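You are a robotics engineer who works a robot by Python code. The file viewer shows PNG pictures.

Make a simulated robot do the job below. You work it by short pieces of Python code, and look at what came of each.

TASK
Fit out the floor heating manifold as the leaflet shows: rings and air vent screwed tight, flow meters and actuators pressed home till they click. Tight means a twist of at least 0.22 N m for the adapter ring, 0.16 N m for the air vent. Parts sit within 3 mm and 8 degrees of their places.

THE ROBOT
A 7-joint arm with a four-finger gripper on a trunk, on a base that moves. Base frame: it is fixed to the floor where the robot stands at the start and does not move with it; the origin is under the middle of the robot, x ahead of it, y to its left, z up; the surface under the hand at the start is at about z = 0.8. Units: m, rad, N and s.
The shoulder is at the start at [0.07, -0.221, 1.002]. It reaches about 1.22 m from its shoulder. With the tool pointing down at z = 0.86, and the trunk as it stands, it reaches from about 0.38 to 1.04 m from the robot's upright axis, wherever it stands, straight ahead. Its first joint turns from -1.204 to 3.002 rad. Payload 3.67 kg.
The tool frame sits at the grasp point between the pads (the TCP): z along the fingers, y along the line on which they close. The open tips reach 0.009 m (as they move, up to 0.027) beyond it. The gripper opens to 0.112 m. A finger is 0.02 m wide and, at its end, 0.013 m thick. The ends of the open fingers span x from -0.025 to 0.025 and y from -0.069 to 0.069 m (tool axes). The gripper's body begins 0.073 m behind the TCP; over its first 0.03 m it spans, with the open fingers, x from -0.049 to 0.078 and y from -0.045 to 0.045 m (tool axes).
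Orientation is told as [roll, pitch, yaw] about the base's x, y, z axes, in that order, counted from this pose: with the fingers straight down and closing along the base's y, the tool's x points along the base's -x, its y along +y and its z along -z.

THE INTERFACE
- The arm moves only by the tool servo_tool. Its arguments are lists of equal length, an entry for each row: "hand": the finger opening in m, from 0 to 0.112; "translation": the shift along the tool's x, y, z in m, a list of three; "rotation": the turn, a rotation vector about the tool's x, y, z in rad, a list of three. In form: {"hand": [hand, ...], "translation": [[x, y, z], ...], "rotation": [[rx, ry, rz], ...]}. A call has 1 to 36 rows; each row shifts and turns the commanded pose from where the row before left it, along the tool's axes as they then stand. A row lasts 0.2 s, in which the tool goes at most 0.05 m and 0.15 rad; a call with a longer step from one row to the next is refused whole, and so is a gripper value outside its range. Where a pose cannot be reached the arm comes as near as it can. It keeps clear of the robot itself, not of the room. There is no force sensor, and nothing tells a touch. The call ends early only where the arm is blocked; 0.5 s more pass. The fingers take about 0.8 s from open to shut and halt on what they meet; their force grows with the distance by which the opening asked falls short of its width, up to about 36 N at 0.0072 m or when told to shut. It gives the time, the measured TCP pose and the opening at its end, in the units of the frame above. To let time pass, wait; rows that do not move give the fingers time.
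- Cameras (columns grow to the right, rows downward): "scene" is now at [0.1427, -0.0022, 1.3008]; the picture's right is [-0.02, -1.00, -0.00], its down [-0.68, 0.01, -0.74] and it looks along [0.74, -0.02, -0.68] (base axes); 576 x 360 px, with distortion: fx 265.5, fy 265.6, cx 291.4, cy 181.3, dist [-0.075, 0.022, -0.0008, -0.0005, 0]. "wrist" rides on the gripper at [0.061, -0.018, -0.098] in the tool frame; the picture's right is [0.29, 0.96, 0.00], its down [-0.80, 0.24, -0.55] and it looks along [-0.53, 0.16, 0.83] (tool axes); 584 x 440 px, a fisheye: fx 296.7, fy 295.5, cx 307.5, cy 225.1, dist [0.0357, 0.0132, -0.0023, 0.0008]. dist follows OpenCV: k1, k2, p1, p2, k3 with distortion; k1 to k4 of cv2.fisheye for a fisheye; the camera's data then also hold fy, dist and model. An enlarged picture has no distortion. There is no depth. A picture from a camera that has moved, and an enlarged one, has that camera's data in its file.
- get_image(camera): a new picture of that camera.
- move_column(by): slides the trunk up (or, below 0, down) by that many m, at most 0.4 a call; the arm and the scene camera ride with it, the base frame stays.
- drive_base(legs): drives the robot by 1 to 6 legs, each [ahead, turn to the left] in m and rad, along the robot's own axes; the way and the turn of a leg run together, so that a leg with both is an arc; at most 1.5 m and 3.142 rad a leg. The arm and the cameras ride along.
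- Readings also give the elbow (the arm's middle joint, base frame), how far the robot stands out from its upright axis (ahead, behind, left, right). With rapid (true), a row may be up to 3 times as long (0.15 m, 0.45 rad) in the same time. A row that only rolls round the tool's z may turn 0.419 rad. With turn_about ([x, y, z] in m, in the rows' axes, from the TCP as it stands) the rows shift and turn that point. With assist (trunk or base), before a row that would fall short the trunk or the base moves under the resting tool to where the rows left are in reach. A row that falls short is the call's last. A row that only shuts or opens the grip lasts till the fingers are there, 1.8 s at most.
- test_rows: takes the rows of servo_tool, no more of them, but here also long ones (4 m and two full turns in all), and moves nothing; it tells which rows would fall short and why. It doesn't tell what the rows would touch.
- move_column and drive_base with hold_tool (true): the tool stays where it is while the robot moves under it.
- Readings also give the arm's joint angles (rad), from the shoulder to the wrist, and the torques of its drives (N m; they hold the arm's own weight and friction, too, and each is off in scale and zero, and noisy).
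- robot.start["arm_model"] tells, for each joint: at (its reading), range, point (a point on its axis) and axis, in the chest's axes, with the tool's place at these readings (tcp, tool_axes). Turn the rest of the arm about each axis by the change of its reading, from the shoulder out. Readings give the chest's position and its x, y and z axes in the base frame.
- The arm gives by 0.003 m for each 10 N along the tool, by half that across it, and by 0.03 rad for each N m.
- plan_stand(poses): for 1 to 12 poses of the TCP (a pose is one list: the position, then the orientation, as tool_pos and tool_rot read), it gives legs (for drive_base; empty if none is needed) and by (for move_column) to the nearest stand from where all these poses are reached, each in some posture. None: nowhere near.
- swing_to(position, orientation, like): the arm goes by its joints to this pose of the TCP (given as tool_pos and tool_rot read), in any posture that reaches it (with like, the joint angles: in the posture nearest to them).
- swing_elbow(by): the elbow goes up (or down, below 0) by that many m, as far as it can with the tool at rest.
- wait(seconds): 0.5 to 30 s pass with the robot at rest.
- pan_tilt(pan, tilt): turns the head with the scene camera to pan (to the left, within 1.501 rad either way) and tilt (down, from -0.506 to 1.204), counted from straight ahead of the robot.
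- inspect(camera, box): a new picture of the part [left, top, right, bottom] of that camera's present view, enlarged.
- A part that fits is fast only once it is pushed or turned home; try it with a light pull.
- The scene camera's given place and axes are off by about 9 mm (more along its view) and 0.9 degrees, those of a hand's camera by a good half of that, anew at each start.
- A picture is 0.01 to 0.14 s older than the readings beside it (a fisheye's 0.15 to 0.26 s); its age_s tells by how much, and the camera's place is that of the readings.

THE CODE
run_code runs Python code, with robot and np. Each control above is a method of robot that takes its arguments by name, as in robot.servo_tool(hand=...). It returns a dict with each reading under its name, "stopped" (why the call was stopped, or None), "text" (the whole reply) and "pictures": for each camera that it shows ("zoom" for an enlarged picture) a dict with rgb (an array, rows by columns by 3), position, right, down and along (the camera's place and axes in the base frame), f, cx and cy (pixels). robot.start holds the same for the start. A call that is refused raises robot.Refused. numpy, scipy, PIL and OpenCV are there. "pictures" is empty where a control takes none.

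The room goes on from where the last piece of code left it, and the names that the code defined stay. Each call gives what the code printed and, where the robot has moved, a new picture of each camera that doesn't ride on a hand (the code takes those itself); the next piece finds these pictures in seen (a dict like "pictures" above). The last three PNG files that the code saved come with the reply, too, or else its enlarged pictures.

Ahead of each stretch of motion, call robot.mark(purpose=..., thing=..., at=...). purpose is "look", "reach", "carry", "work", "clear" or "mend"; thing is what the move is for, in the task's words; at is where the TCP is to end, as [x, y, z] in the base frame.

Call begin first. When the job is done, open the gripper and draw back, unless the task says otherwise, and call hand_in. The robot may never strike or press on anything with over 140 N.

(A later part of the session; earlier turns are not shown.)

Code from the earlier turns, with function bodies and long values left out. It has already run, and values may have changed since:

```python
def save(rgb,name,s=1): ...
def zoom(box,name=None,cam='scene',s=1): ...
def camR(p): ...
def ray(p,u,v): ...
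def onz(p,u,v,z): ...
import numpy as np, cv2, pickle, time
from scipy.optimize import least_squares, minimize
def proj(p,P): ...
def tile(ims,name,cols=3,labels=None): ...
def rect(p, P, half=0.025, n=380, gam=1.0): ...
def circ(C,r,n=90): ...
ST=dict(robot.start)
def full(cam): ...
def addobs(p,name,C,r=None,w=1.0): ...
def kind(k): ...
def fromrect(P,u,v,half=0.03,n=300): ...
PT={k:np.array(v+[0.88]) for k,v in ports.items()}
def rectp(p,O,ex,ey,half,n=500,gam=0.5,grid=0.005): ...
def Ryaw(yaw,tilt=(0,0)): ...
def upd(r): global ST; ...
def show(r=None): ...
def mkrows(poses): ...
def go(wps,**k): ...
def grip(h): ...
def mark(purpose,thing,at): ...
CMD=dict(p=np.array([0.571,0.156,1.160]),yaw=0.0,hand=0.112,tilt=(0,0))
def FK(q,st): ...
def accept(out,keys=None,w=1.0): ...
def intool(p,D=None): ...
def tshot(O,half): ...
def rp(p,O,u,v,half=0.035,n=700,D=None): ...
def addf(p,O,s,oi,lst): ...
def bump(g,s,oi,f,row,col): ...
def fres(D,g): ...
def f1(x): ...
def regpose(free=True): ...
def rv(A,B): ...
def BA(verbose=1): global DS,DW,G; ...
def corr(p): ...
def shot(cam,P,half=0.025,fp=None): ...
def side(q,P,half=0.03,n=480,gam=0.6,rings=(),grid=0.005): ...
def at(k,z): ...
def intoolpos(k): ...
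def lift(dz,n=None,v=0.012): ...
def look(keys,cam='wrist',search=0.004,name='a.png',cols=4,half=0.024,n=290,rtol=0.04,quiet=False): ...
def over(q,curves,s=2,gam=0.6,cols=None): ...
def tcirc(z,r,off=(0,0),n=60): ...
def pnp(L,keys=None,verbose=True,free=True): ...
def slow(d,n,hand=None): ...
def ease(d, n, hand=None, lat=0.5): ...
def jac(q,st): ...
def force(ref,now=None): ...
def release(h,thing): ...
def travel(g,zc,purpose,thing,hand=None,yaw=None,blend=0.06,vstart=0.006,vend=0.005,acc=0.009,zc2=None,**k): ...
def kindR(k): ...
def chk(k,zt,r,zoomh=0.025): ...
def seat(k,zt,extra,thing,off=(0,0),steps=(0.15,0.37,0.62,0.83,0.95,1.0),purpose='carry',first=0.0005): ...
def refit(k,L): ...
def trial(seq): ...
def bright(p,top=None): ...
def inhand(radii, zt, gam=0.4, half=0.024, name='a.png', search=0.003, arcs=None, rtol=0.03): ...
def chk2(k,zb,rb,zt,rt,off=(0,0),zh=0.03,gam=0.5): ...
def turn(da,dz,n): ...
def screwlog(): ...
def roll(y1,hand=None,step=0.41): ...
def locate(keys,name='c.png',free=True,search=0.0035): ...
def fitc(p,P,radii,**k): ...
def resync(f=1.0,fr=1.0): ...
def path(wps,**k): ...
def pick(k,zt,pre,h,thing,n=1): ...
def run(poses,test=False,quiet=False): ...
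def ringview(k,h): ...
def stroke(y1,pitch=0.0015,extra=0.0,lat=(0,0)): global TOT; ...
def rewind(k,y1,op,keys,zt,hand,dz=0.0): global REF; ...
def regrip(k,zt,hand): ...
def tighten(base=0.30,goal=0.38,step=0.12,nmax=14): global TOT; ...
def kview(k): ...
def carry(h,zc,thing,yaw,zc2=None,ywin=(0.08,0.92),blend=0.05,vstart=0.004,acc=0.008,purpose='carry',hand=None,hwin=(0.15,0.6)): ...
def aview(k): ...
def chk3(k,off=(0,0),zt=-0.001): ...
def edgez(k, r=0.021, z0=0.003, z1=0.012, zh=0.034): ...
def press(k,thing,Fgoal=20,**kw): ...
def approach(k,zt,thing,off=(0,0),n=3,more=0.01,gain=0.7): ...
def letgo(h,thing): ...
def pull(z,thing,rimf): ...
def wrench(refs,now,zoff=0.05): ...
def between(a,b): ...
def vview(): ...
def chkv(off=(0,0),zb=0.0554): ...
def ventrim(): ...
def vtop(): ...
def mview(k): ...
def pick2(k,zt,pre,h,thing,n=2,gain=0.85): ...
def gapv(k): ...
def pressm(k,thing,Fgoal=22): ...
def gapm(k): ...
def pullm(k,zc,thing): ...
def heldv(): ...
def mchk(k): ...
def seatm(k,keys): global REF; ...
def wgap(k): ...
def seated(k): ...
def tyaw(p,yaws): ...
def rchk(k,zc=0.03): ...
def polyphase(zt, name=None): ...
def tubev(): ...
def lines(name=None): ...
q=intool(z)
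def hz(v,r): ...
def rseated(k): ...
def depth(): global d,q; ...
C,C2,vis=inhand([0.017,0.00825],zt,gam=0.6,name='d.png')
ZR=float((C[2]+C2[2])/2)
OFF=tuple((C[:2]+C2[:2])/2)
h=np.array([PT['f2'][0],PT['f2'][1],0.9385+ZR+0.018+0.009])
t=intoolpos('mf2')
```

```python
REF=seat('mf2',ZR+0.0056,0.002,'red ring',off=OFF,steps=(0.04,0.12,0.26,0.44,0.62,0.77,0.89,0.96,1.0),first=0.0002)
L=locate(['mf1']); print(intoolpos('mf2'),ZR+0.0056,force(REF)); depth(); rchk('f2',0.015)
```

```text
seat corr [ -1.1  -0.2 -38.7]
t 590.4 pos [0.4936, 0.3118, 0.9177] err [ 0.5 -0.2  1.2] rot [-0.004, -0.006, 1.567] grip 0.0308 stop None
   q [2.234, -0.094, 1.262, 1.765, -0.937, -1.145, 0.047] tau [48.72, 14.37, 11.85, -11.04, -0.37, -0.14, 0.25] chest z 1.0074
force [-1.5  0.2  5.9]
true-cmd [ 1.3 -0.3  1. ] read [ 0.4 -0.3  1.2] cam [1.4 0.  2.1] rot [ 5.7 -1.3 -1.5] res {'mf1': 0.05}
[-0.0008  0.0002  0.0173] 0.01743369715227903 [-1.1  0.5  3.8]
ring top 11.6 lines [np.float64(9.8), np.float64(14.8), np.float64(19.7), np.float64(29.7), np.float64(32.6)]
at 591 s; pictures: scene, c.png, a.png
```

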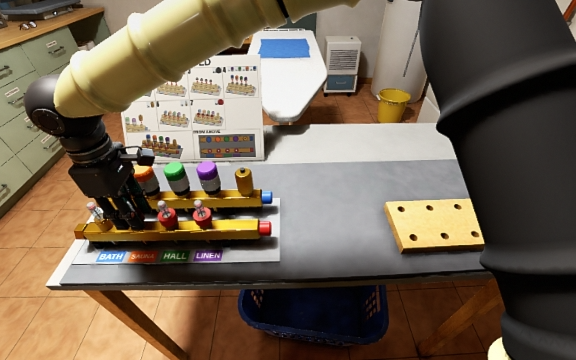

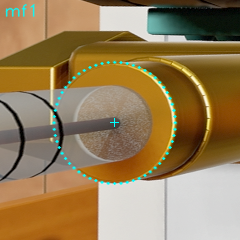

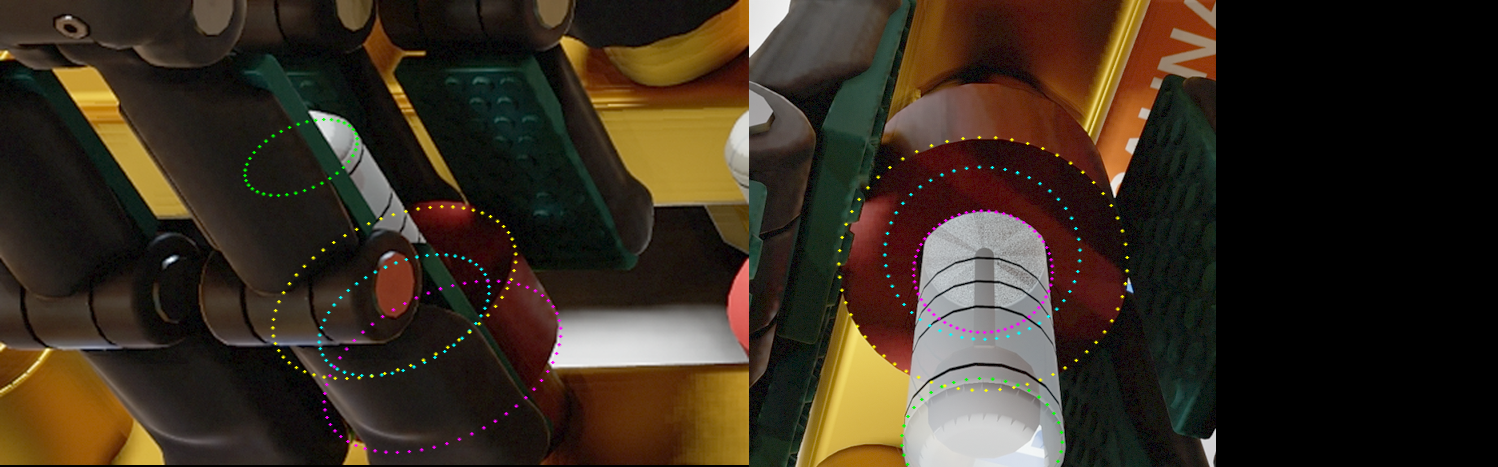

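```python
s=full('scene'); w=full('wrist'); save(w['rgb'],'b.png',2); save(s['rgb'],'a.png',2)
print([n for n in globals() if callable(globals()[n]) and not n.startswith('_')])
```

```text
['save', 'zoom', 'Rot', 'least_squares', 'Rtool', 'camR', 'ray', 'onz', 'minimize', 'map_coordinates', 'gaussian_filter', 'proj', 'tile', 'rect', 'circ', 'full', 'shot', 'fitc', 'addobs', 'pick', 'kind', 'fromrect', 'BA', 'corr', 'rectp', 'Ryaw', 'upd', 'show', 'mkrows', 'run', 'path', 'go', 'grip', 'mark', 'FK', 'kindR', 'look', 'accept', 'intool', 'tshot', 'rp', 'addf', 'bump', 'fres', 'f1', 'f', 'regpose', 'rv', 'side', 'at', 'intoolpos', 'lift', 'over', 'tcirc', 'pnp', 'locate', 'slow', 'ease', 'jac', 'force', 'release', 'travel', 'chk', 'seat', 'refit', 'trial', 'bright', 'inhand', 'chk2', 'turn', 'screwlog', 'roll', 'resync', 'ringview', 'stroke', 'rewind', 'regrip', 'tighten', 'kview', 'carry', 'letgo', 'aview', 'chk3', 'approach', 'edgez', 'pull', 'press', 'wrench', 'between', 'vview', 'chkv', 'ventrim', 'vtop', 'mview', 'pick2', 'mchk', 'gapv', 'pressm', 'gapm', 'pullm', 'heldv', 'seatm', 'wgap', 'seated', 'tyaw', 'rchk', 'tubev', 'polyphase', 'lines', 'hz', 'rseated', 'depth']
at 591 s; pictures: b.png, a.png
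```

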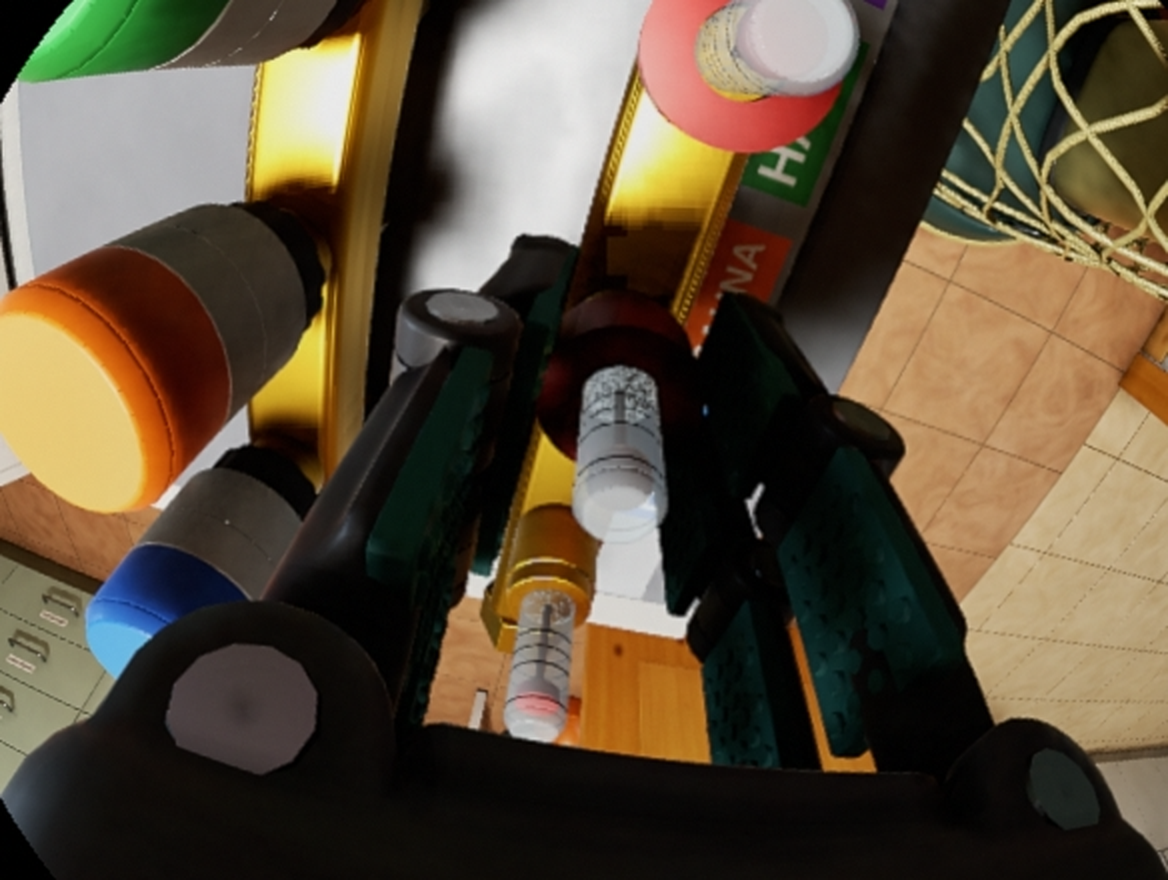

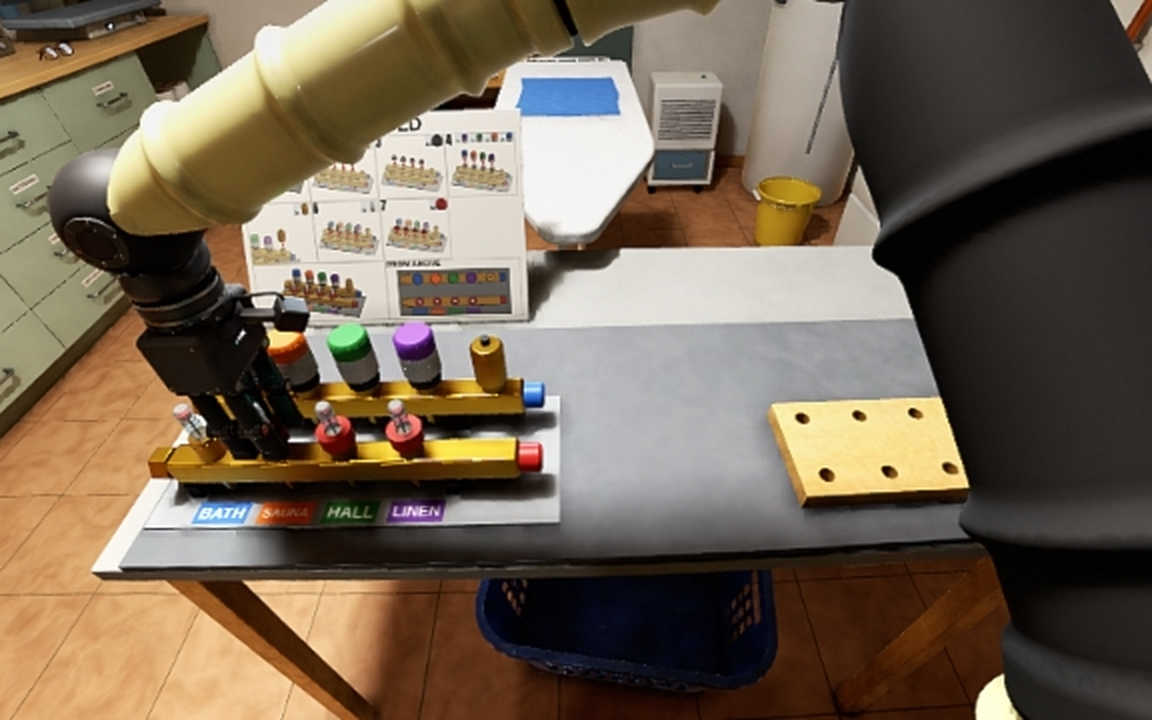

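```python
q=corr(s); uv=(np.array([[227,118],[520,109],[258,325],[529,320]])+0.5)/2-0.5
for zb in(0.802,0.812):
    def res(x):
        bl=np.array([x[0],x[1],zb]); br=np.array([x[2],x[3],zb]); e=(br-bl)/np.linalg.norm(br-bl); n=np.cross([0,0,1],e)
        up=x[4]*np.array([0,0,1])+x[5]*n
        return (proj(q,np.array([bl+up,br+up,bl,br]))-uv).ravel()
    r=least_squares(res,[0.78,0.48,0.78,0.08,0.28,0.08]); print(zb,np.round(r.x,3),np.round(r.fun,2))
```

```text
Traceback (most recent call last):
  File "code182", line 1, in <module>
    q=corr(s); uv=(np.array([[227,118],[520,109],[258,325],[529,320]])+0.5)/2-0.5
KeyError: 'cam'
at 591 s; pictures: none, as the robot has not moved
```

```python
s2=dict(s); s2['cam']='scene'; s2['t']=ST['time']
z=shot('scene',PT['f4'],0.03); print({k:v for k,v in z.items() if k not in('rgb',)}.keys())
for k in z:
    if k not in s2 and k not in('dist','model','fy'): s2[k]=z[k]
q=corr(s2); uv=(np.array([[227,118],[520,109],[258,325],[529,320]])+0.5)/2-0.5
print(proj(q,np.array([PT['ab4'],PT['ab3']]))*2)
for zb in(0.802,0.812):
    def res(x):
        bl=np.array([x[0],x[1],zb]); br=np.array([x[2],x[3],zb]); e=(br-bl)/np.linalg.norm(br-bl); n=np.cross([0,0,1],e)
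        up=x[4]*np.array([0,0,1])+x[5]*n
        return (proj(q,np.array([bl+up,br+up,bl,br]))-uv).ravel()
    r=least_squares(res,[0.78,0.48,0.78,0.08,0.28,0.08]); print(zb,np.round(r.x,3),np.round(r.fun,2))
```

```text
dict_keys(['position', 'right', 'down', 'along', 'f', 'cx', 'cy', 'age_s', 'cam', 'tp', 'tR', 'gw', 'chest', 't'])
[[411.6318 332.7497]
 [345.6868 334.5583]]
0.802 [0.801 0.496 0.794 0.073 0.266 0.141] [-0.04  0.29  0.29 -0.29  0.05 -0.02 -0.32  0.02]
0.812 [0.788 0.486 0.781 0.072 0.26  0.138] [-0.04  0.29  0.29 -0.29  0.05 -0.02 -0.32  0.02]
at 591 s; pictures: 2099_zoom.png
```

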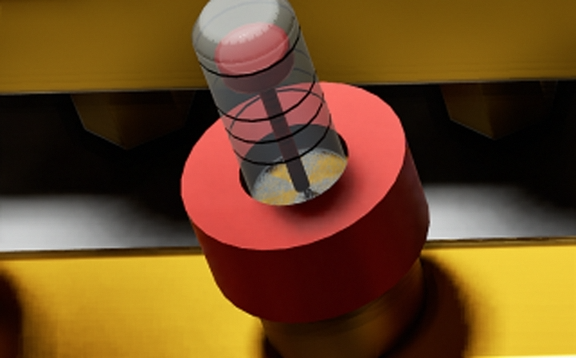

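```python
mark('clear','red ring',CMD['p']+[0,0,0.06])
p=CMD['p'].copy()
run([(p+[0,0,0.001],CMD['yaw'],0.050)],quiet=True)
h=PT['r1']+[0,0,0.03]
carry(h,1.02,'red ring',0.0,purpose='reach',hand=0.056,ywin=(0.18,0.72),hwin=(0.25,0.7),blend=0.04)
L=locate(['r1'],search=0.005); print(intoolpos('r1')); save(full('wrist')['rgb'],'b.png',1.5)
save(rseated('f2'),'a.png')
```

```text
21 every row is in reach
t 596.3 pos [0.7272, 0.4415, 0.8591] err [-0.5  1.1 -1. ] rot [0.001, -0.002, 0.003] grip 0.0552 stop None
   q [1.885, -0.398, 1.215, 0.883, -1.04, -1.405, 1.18] tau [65.21, 12.57, 12.58, -10.33, 0.15, -0.17, 0.36] chest z 1.0083
true-cmd [ 0.9  1.3 -0.1] read [-0.4  0.9 -0.9] cam [-1.4 -0.4 -0.6] rot [ 3.2 -3.3  2.7] res {'r1': 0.09}
[ 0.001  -0.0014  0.0299]
at 597 s; pictures: scene, c.png, b.png, a.png
```

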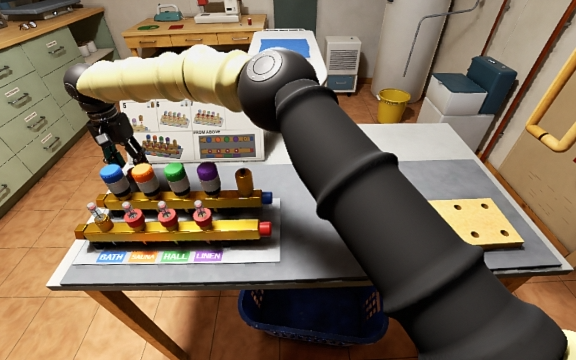

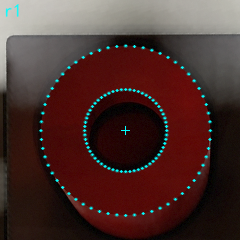

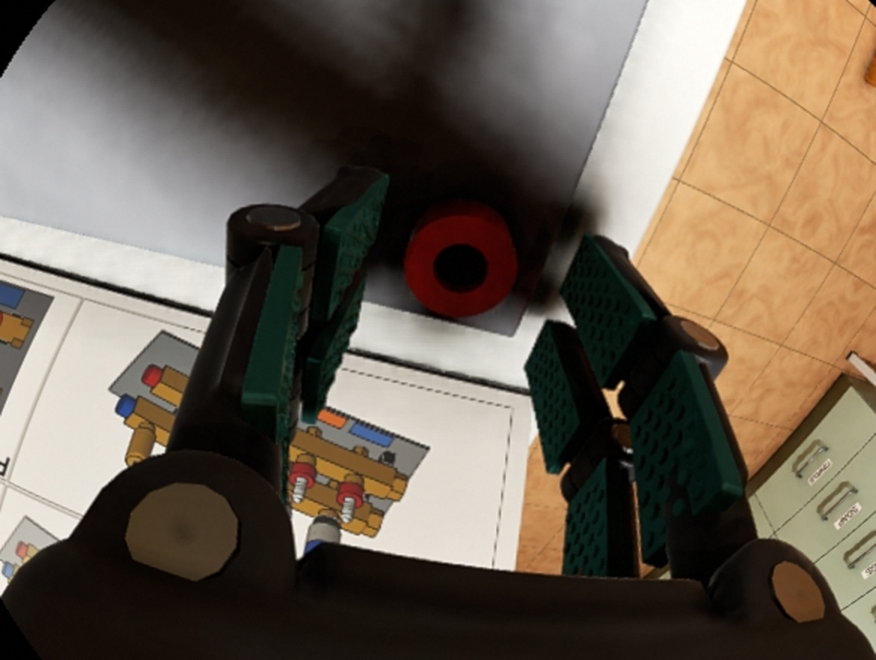

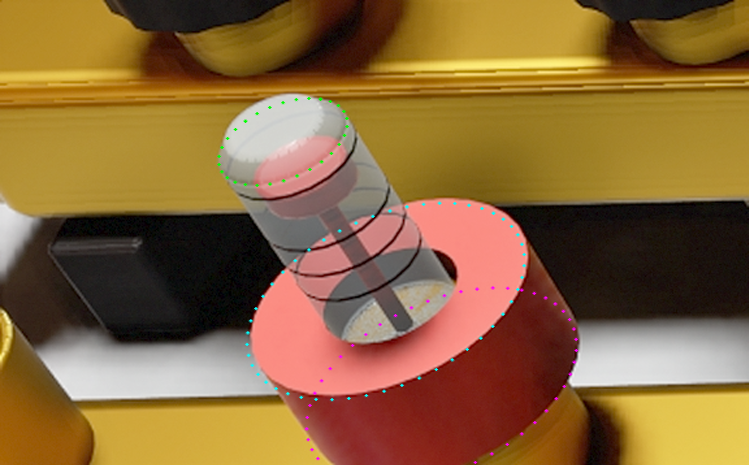

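```python
resync(0.5,0.7)
pick2('r1',0.013,0.040,0.027,'red ring',n=3,gain=0.9)
upd(robot.wait(seconds=0.5)); P=regpose(True); P['p']=(P['rp']+P['kp'])/2
zt=float(intoolpos('r1')[2]); print(intoolpos('r1'))
C,C2,vis=inhand([0.017,0.00825],zt,gam=0.5,name='d.png')
assert 0.029<ST['grip_width']<0.034 and np.linalg.norm(C[:2])<0.002
ZR=float((C[2]+C2[2])/2); OFF=tuple((C[:2]+C2[:2])/2); print(ZR,OFF)
h=np.array([PT['f1'][0],PT['f1'][1],0.9385+ZR+0.018+0.009])
carry(h,1.02,'red ring',0.0,blend=0.04)
L=locate(['ab1','ab3']); print(intoolpos('mf1')); rchk('f1',0.04)
```

```text
pick corr [ -0.8  -1.2 -16.9]
t 598.3 pos [0.7269, 0.4386, 0.8426] err [-0.4 -1.2 -0.6] rot [0.0, 0.0, 0.003] grip 0.0312 stop None
   q [1.876, -0.393, 1.206, 0.897, -1.045, -1.391, 1.185] tau [64.23, 10.91, 12.31, -10.42, 0.11, -0.17, 0.25] chest z 1.0033
[-0.001   0.0016  0.0124]
in hand at [-0.18 -0.39 12.38] r [16.83  8.22] by size [-0.57 -0.27 13.1 ]
0.012741729319128217 (np.float64(-0.000376381152939925), np.float64(-0.0003304858195203001))
14 every row is in reach
t 602.1 pos [0.4949, 0.3817, 0.9766] err [ 0.6 -0.8 -1.6] rot [0.0, 0.0, 0.003] grip 0.0312 stop None
   q [2.204, -0.187, 1.393, 1.559, -0.927, -1.325, 1.602] tau [50.97, 18.59, 15.54, -12.54, 0.02, -0.07, 0.26] chest z 1.0025
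true-cmd [ 0.1  0.  -0.2] read [ 0.5 -0.7 -1.3] cam [-1.4 -1.4 -1.4] rot [ 1.2 -1.3  2.9] res {'ab1': 0.16, 'ab3': 0.37}
[ 0.0002 -0.0001  0.0778]
at 603 s; pictures: scene, d.png, c.png, a.png
```

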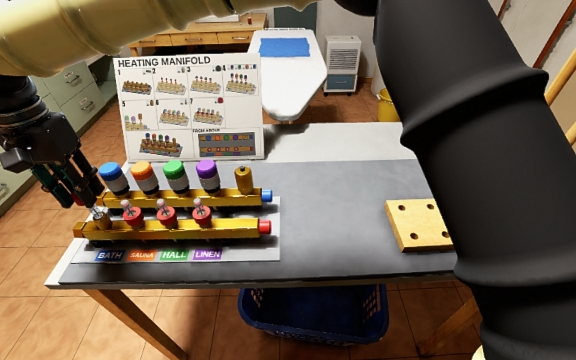

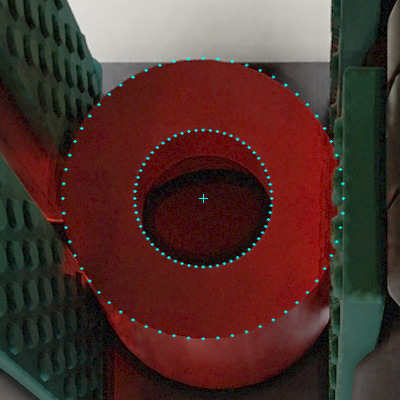

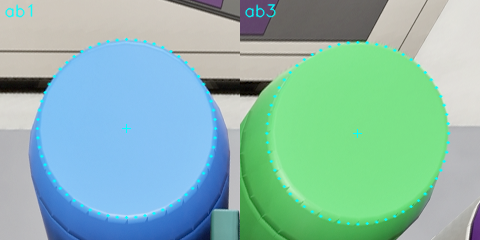

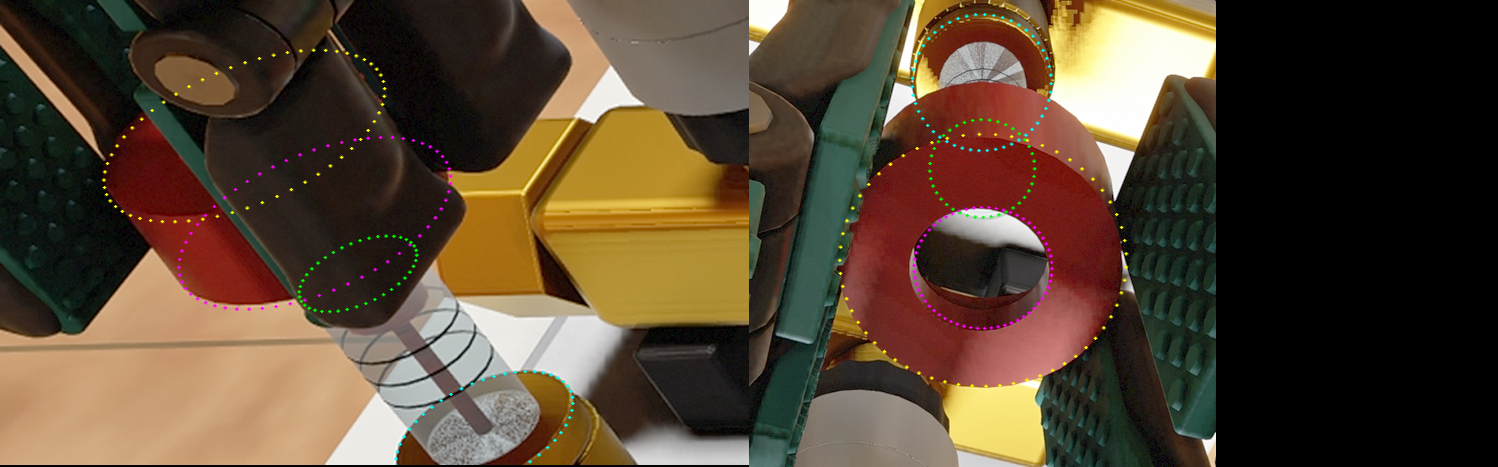

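```python
approach('mf1',ZR+0.0056+0.0385+0.002,'red ring',off=OFF,n=4,gain=0.8,more=0.04)
L=locate(['ab1','ab3']); t=intoolpos('mf1'); print(t,OFF); rchk('f1',0.035)
```

```text
t 603.7 pos [0.4927, 0.3824, 0.9567] err [-1.2 -0.3 -2.4] rot [0.0, -0.002, 0.003] grip 0.0312 stop None
   q [2.196, -0.195, 1.37, 1.576, -0.935, -1.292, 1.611] tau [51.27, 18.17, 15.49, -11.94, -0.06, -0.06, 0.28] chest z 1.0025
true-cmd [-1.3  0.3 -0.8] read [-1.2 -0.3 -2.2] cam [-2.5 -0.1 -1.5] rot [ 1.7 -0.7  1.7] res {'ab1': 0.15, 'ab3': 0.26}
[-0.0016 -0.0006  0.0582] (np.float64(-0.000376381152939925), np.float64(-0.0003304858195203001))
at 604 s; pictures: scene, c.png, a.png
```

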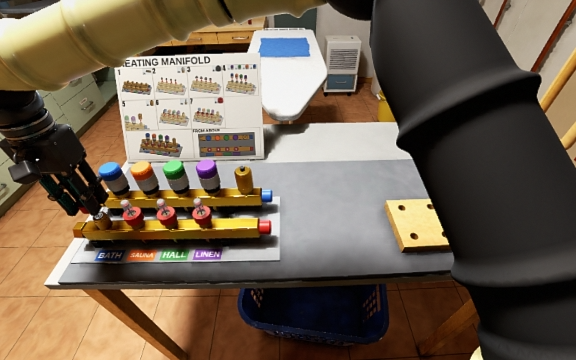

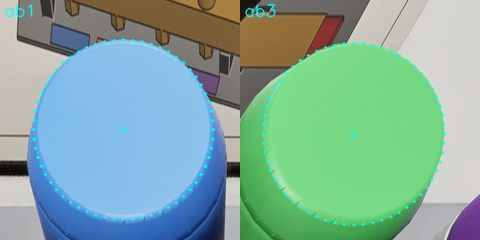

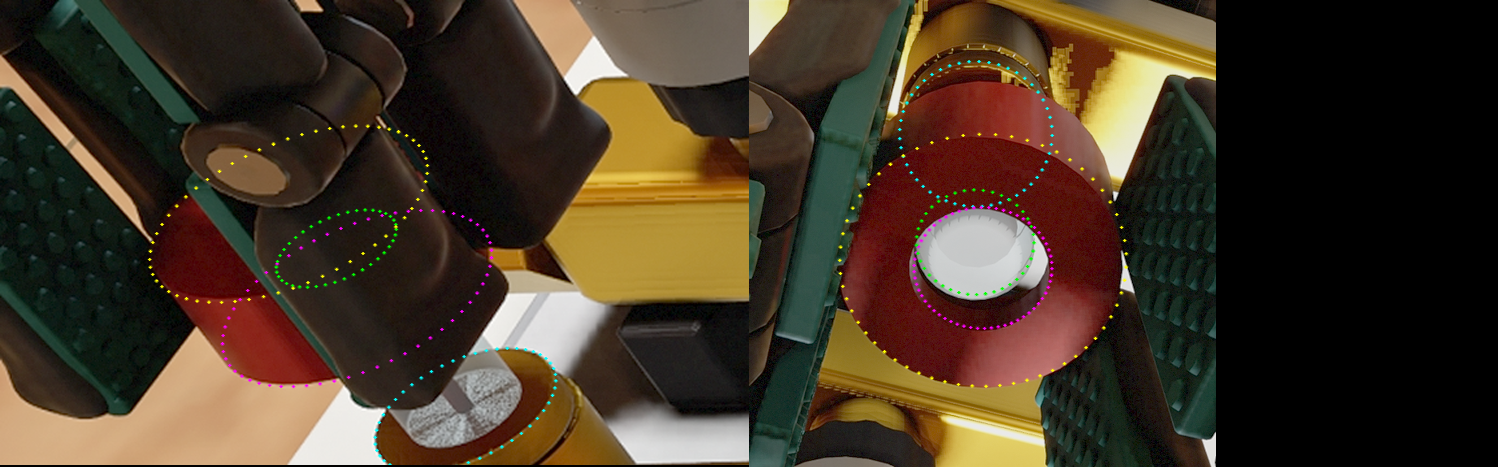

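```python
REF=seat('mf1',ZR+0.0056,0.002,'red ring',off=OFF,steps=(0.04,0.12,0.26,0.44,0.62,0.77,0.89,0.96,1.0),first=0.0003)
upd(robot.wait(seconds=0.5)); P=regpose(True); P['p']=(P['rp']+P['kp'])/2
print(intoolpos('mf1'),ZR+0.0056,force(REF)); depth(); rchk('f1',0.015)
```

```text
seat corr [  1.3  -0.2 -39.9]
t 606.6 pos [0.4936, 0.3831, 0.9193] err [-1.6  0.6  2. ] rot [0.0, -0.002, 0.003] grip 0.0312 stop None
   q [2.162, -0.208, 1.333, 1.597, -0.97, -1.244, 1.628] tau [49.34, 15.42, 14.08, -9.46, 0.5, -0.18, 0.34] chest z 1.0027
force [2.5 0.3 4.7]
[-0.0012  0.001   0.0193] 0.018341729319128218 [ 0.8 -0.8  4.2]
ring top 12.3 lines [np.float64(7.3), np.float64(12.3), np.float64(17.4), np.float64(27.4), np.float64(30.5)]
at 607 s; pictures: scene, a.png
```

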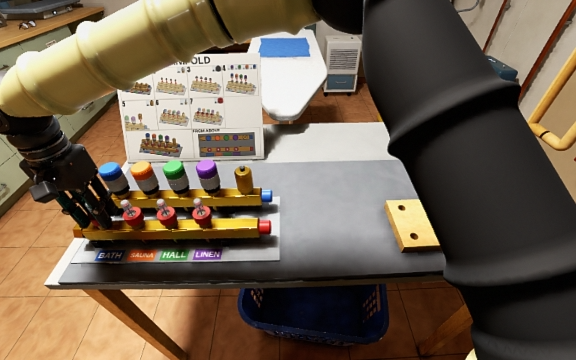

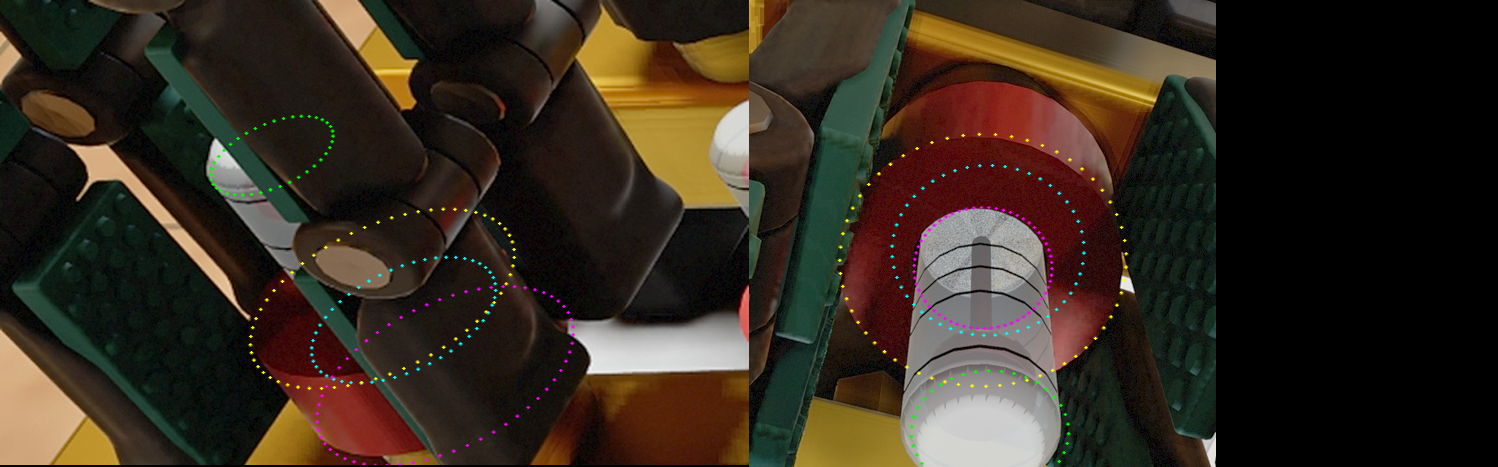

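```python
mark('clear','red ring',CMD['p']+[0,0,0.08])
p=CMD['p'].copy()
run([(p+[-0.0005,0,0.0015],CMD['yaw'],0.050)],quiet=True)
h=np.array([0.48,-0.12,1.07])
ps=path([[p[0],p[1],1.04],h],yaw=0.0,hand=0.08,hwin=(0.3,0.8),vstart=0.004,vend=0.005,acc=0.008,blend=0.045)
t=run(ps,test=True)['text']; print(len(ps),t); assert 'every' in t
mark('clear','manifold',h); run(ps)
upd(robot.wait(seconds=1.0)); P=regpose(True); P['p']=(P['rp']+P['kp'])/2
tile([rseated(k) for k in('f1','f2','f3','f4')],'a.png',2)
zoom([70,150,290,270],'b.png',s=2.5)
```

```text
18 every row is in reach
t 612.0 pos [0.4767, -0.1202, 1.0717] err [-3.3 -0.2  1.7] rot [0.0, -0.003, -0.002] grip 0.0795 stop None
   q [2.358, 0.834, 1.388, 2.225, -0.915, -1.585, 1.349] tau [40.54, -13.02, 12.99, -12.53, -0.07, -0.15, 0.29] chest z 1.0021
at 613 s; pictures: scene, a.png, b.png
```

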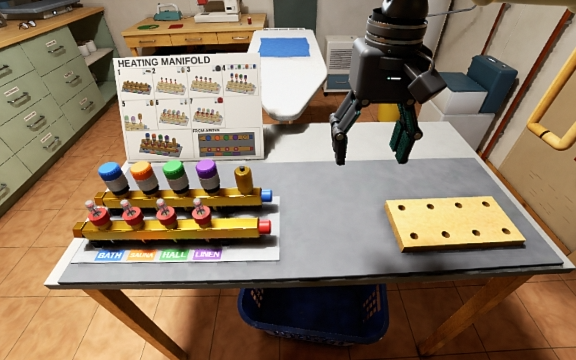

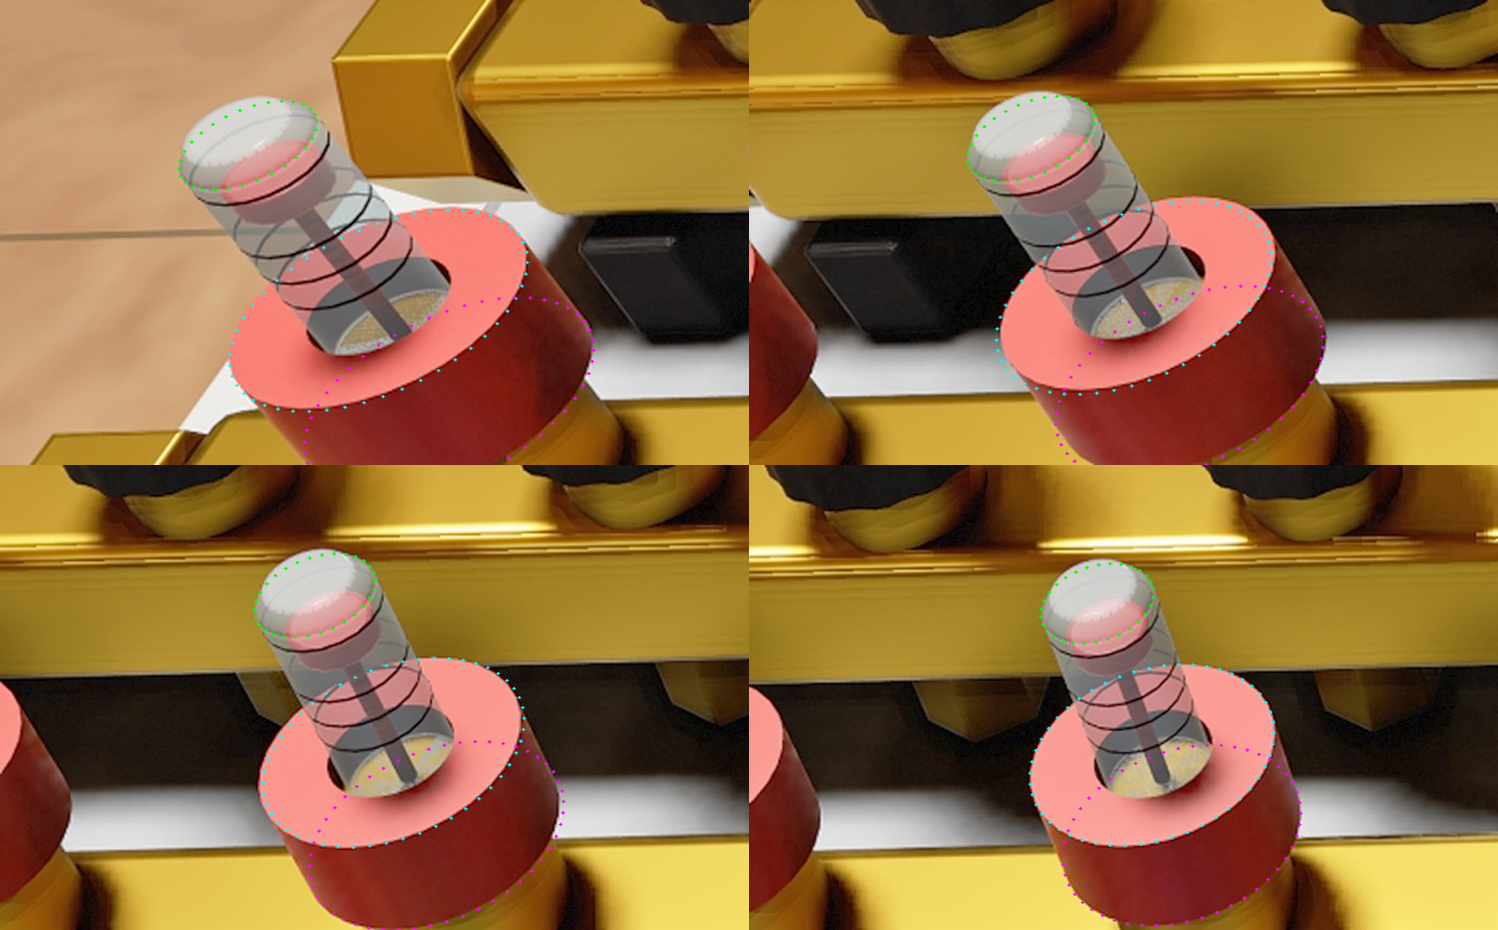

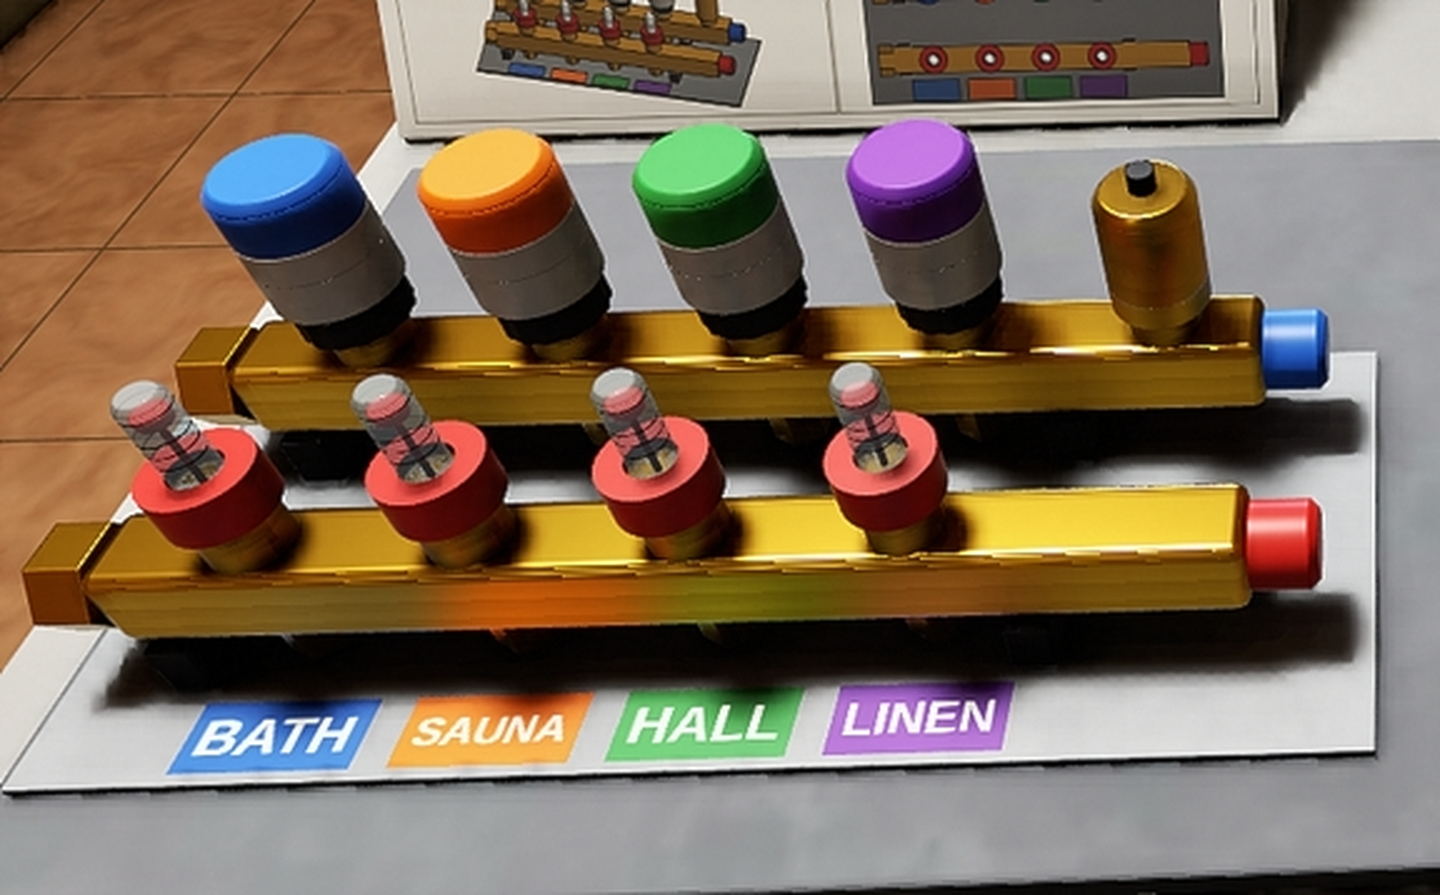

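```python
for k in('b1','b2','b3','b4'): print(k,edgez(k))
try: print('vent',ventrim())
except Exception as e: print(e)
ims=[]
for k in('b1','b2','b3','b4','b5'):
    z=shot('scene',PT[k]+[0,0,0.02],0.05); top=PT['a'+k] if k!='b5' else PT['vt']
    ims.append(over(corr(z),[circ(top,0.0179 if k!='b5' else 0.0144,40)],0.85,0.6))
tile(ims,'a.png',3); save(full('scene')['rgb'],'b.png',2)
```

```text
b1 5.7
b2 5.7
b3 5.6
b4 5.7
vent -10.2
at 613 s; pictures: a.png, b.png
```

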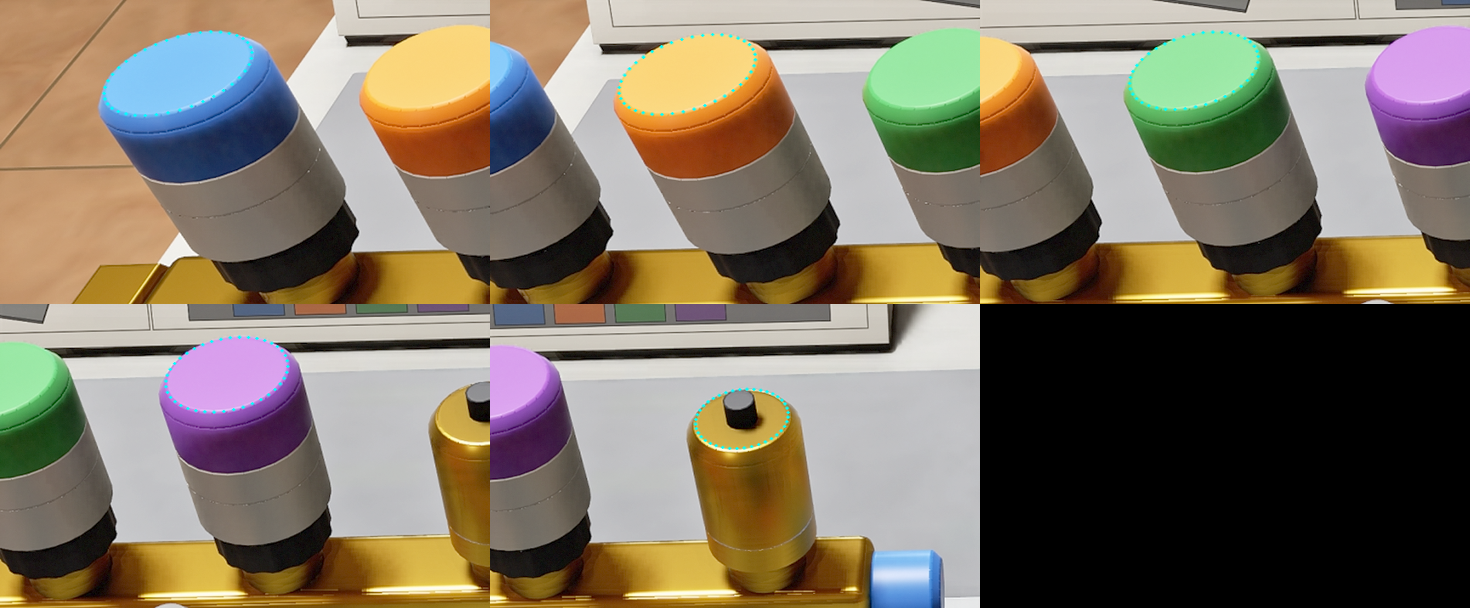

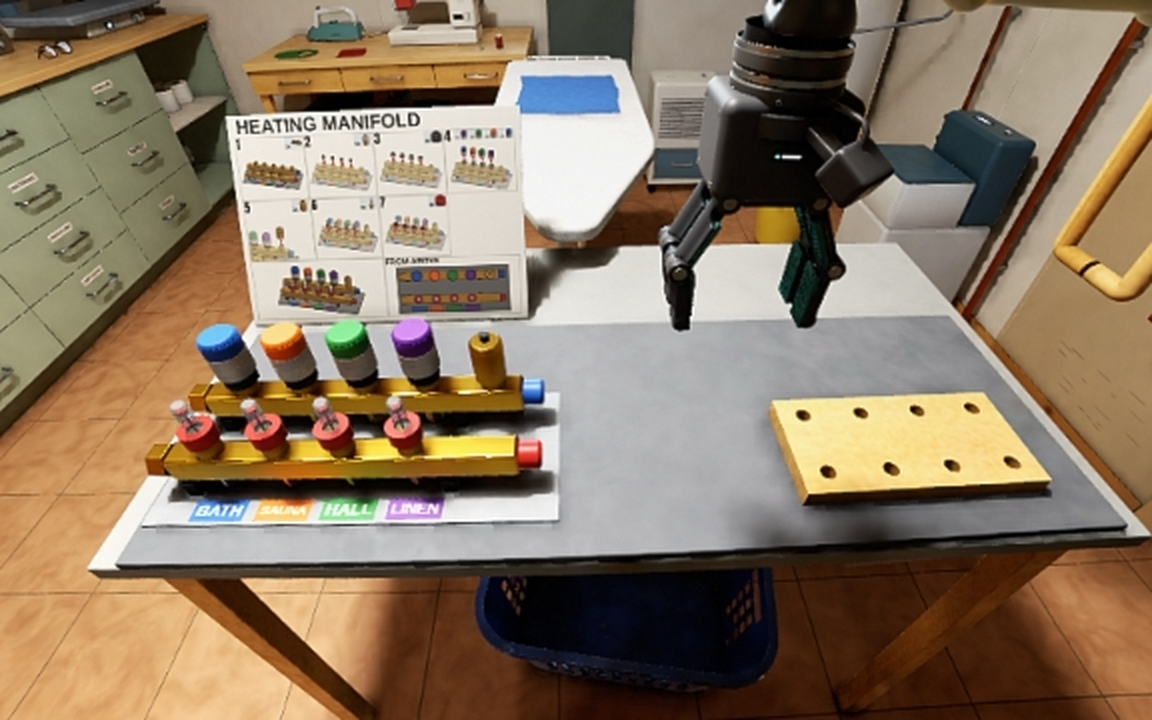

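Request:
hand_in()

```text
Handed in.
```

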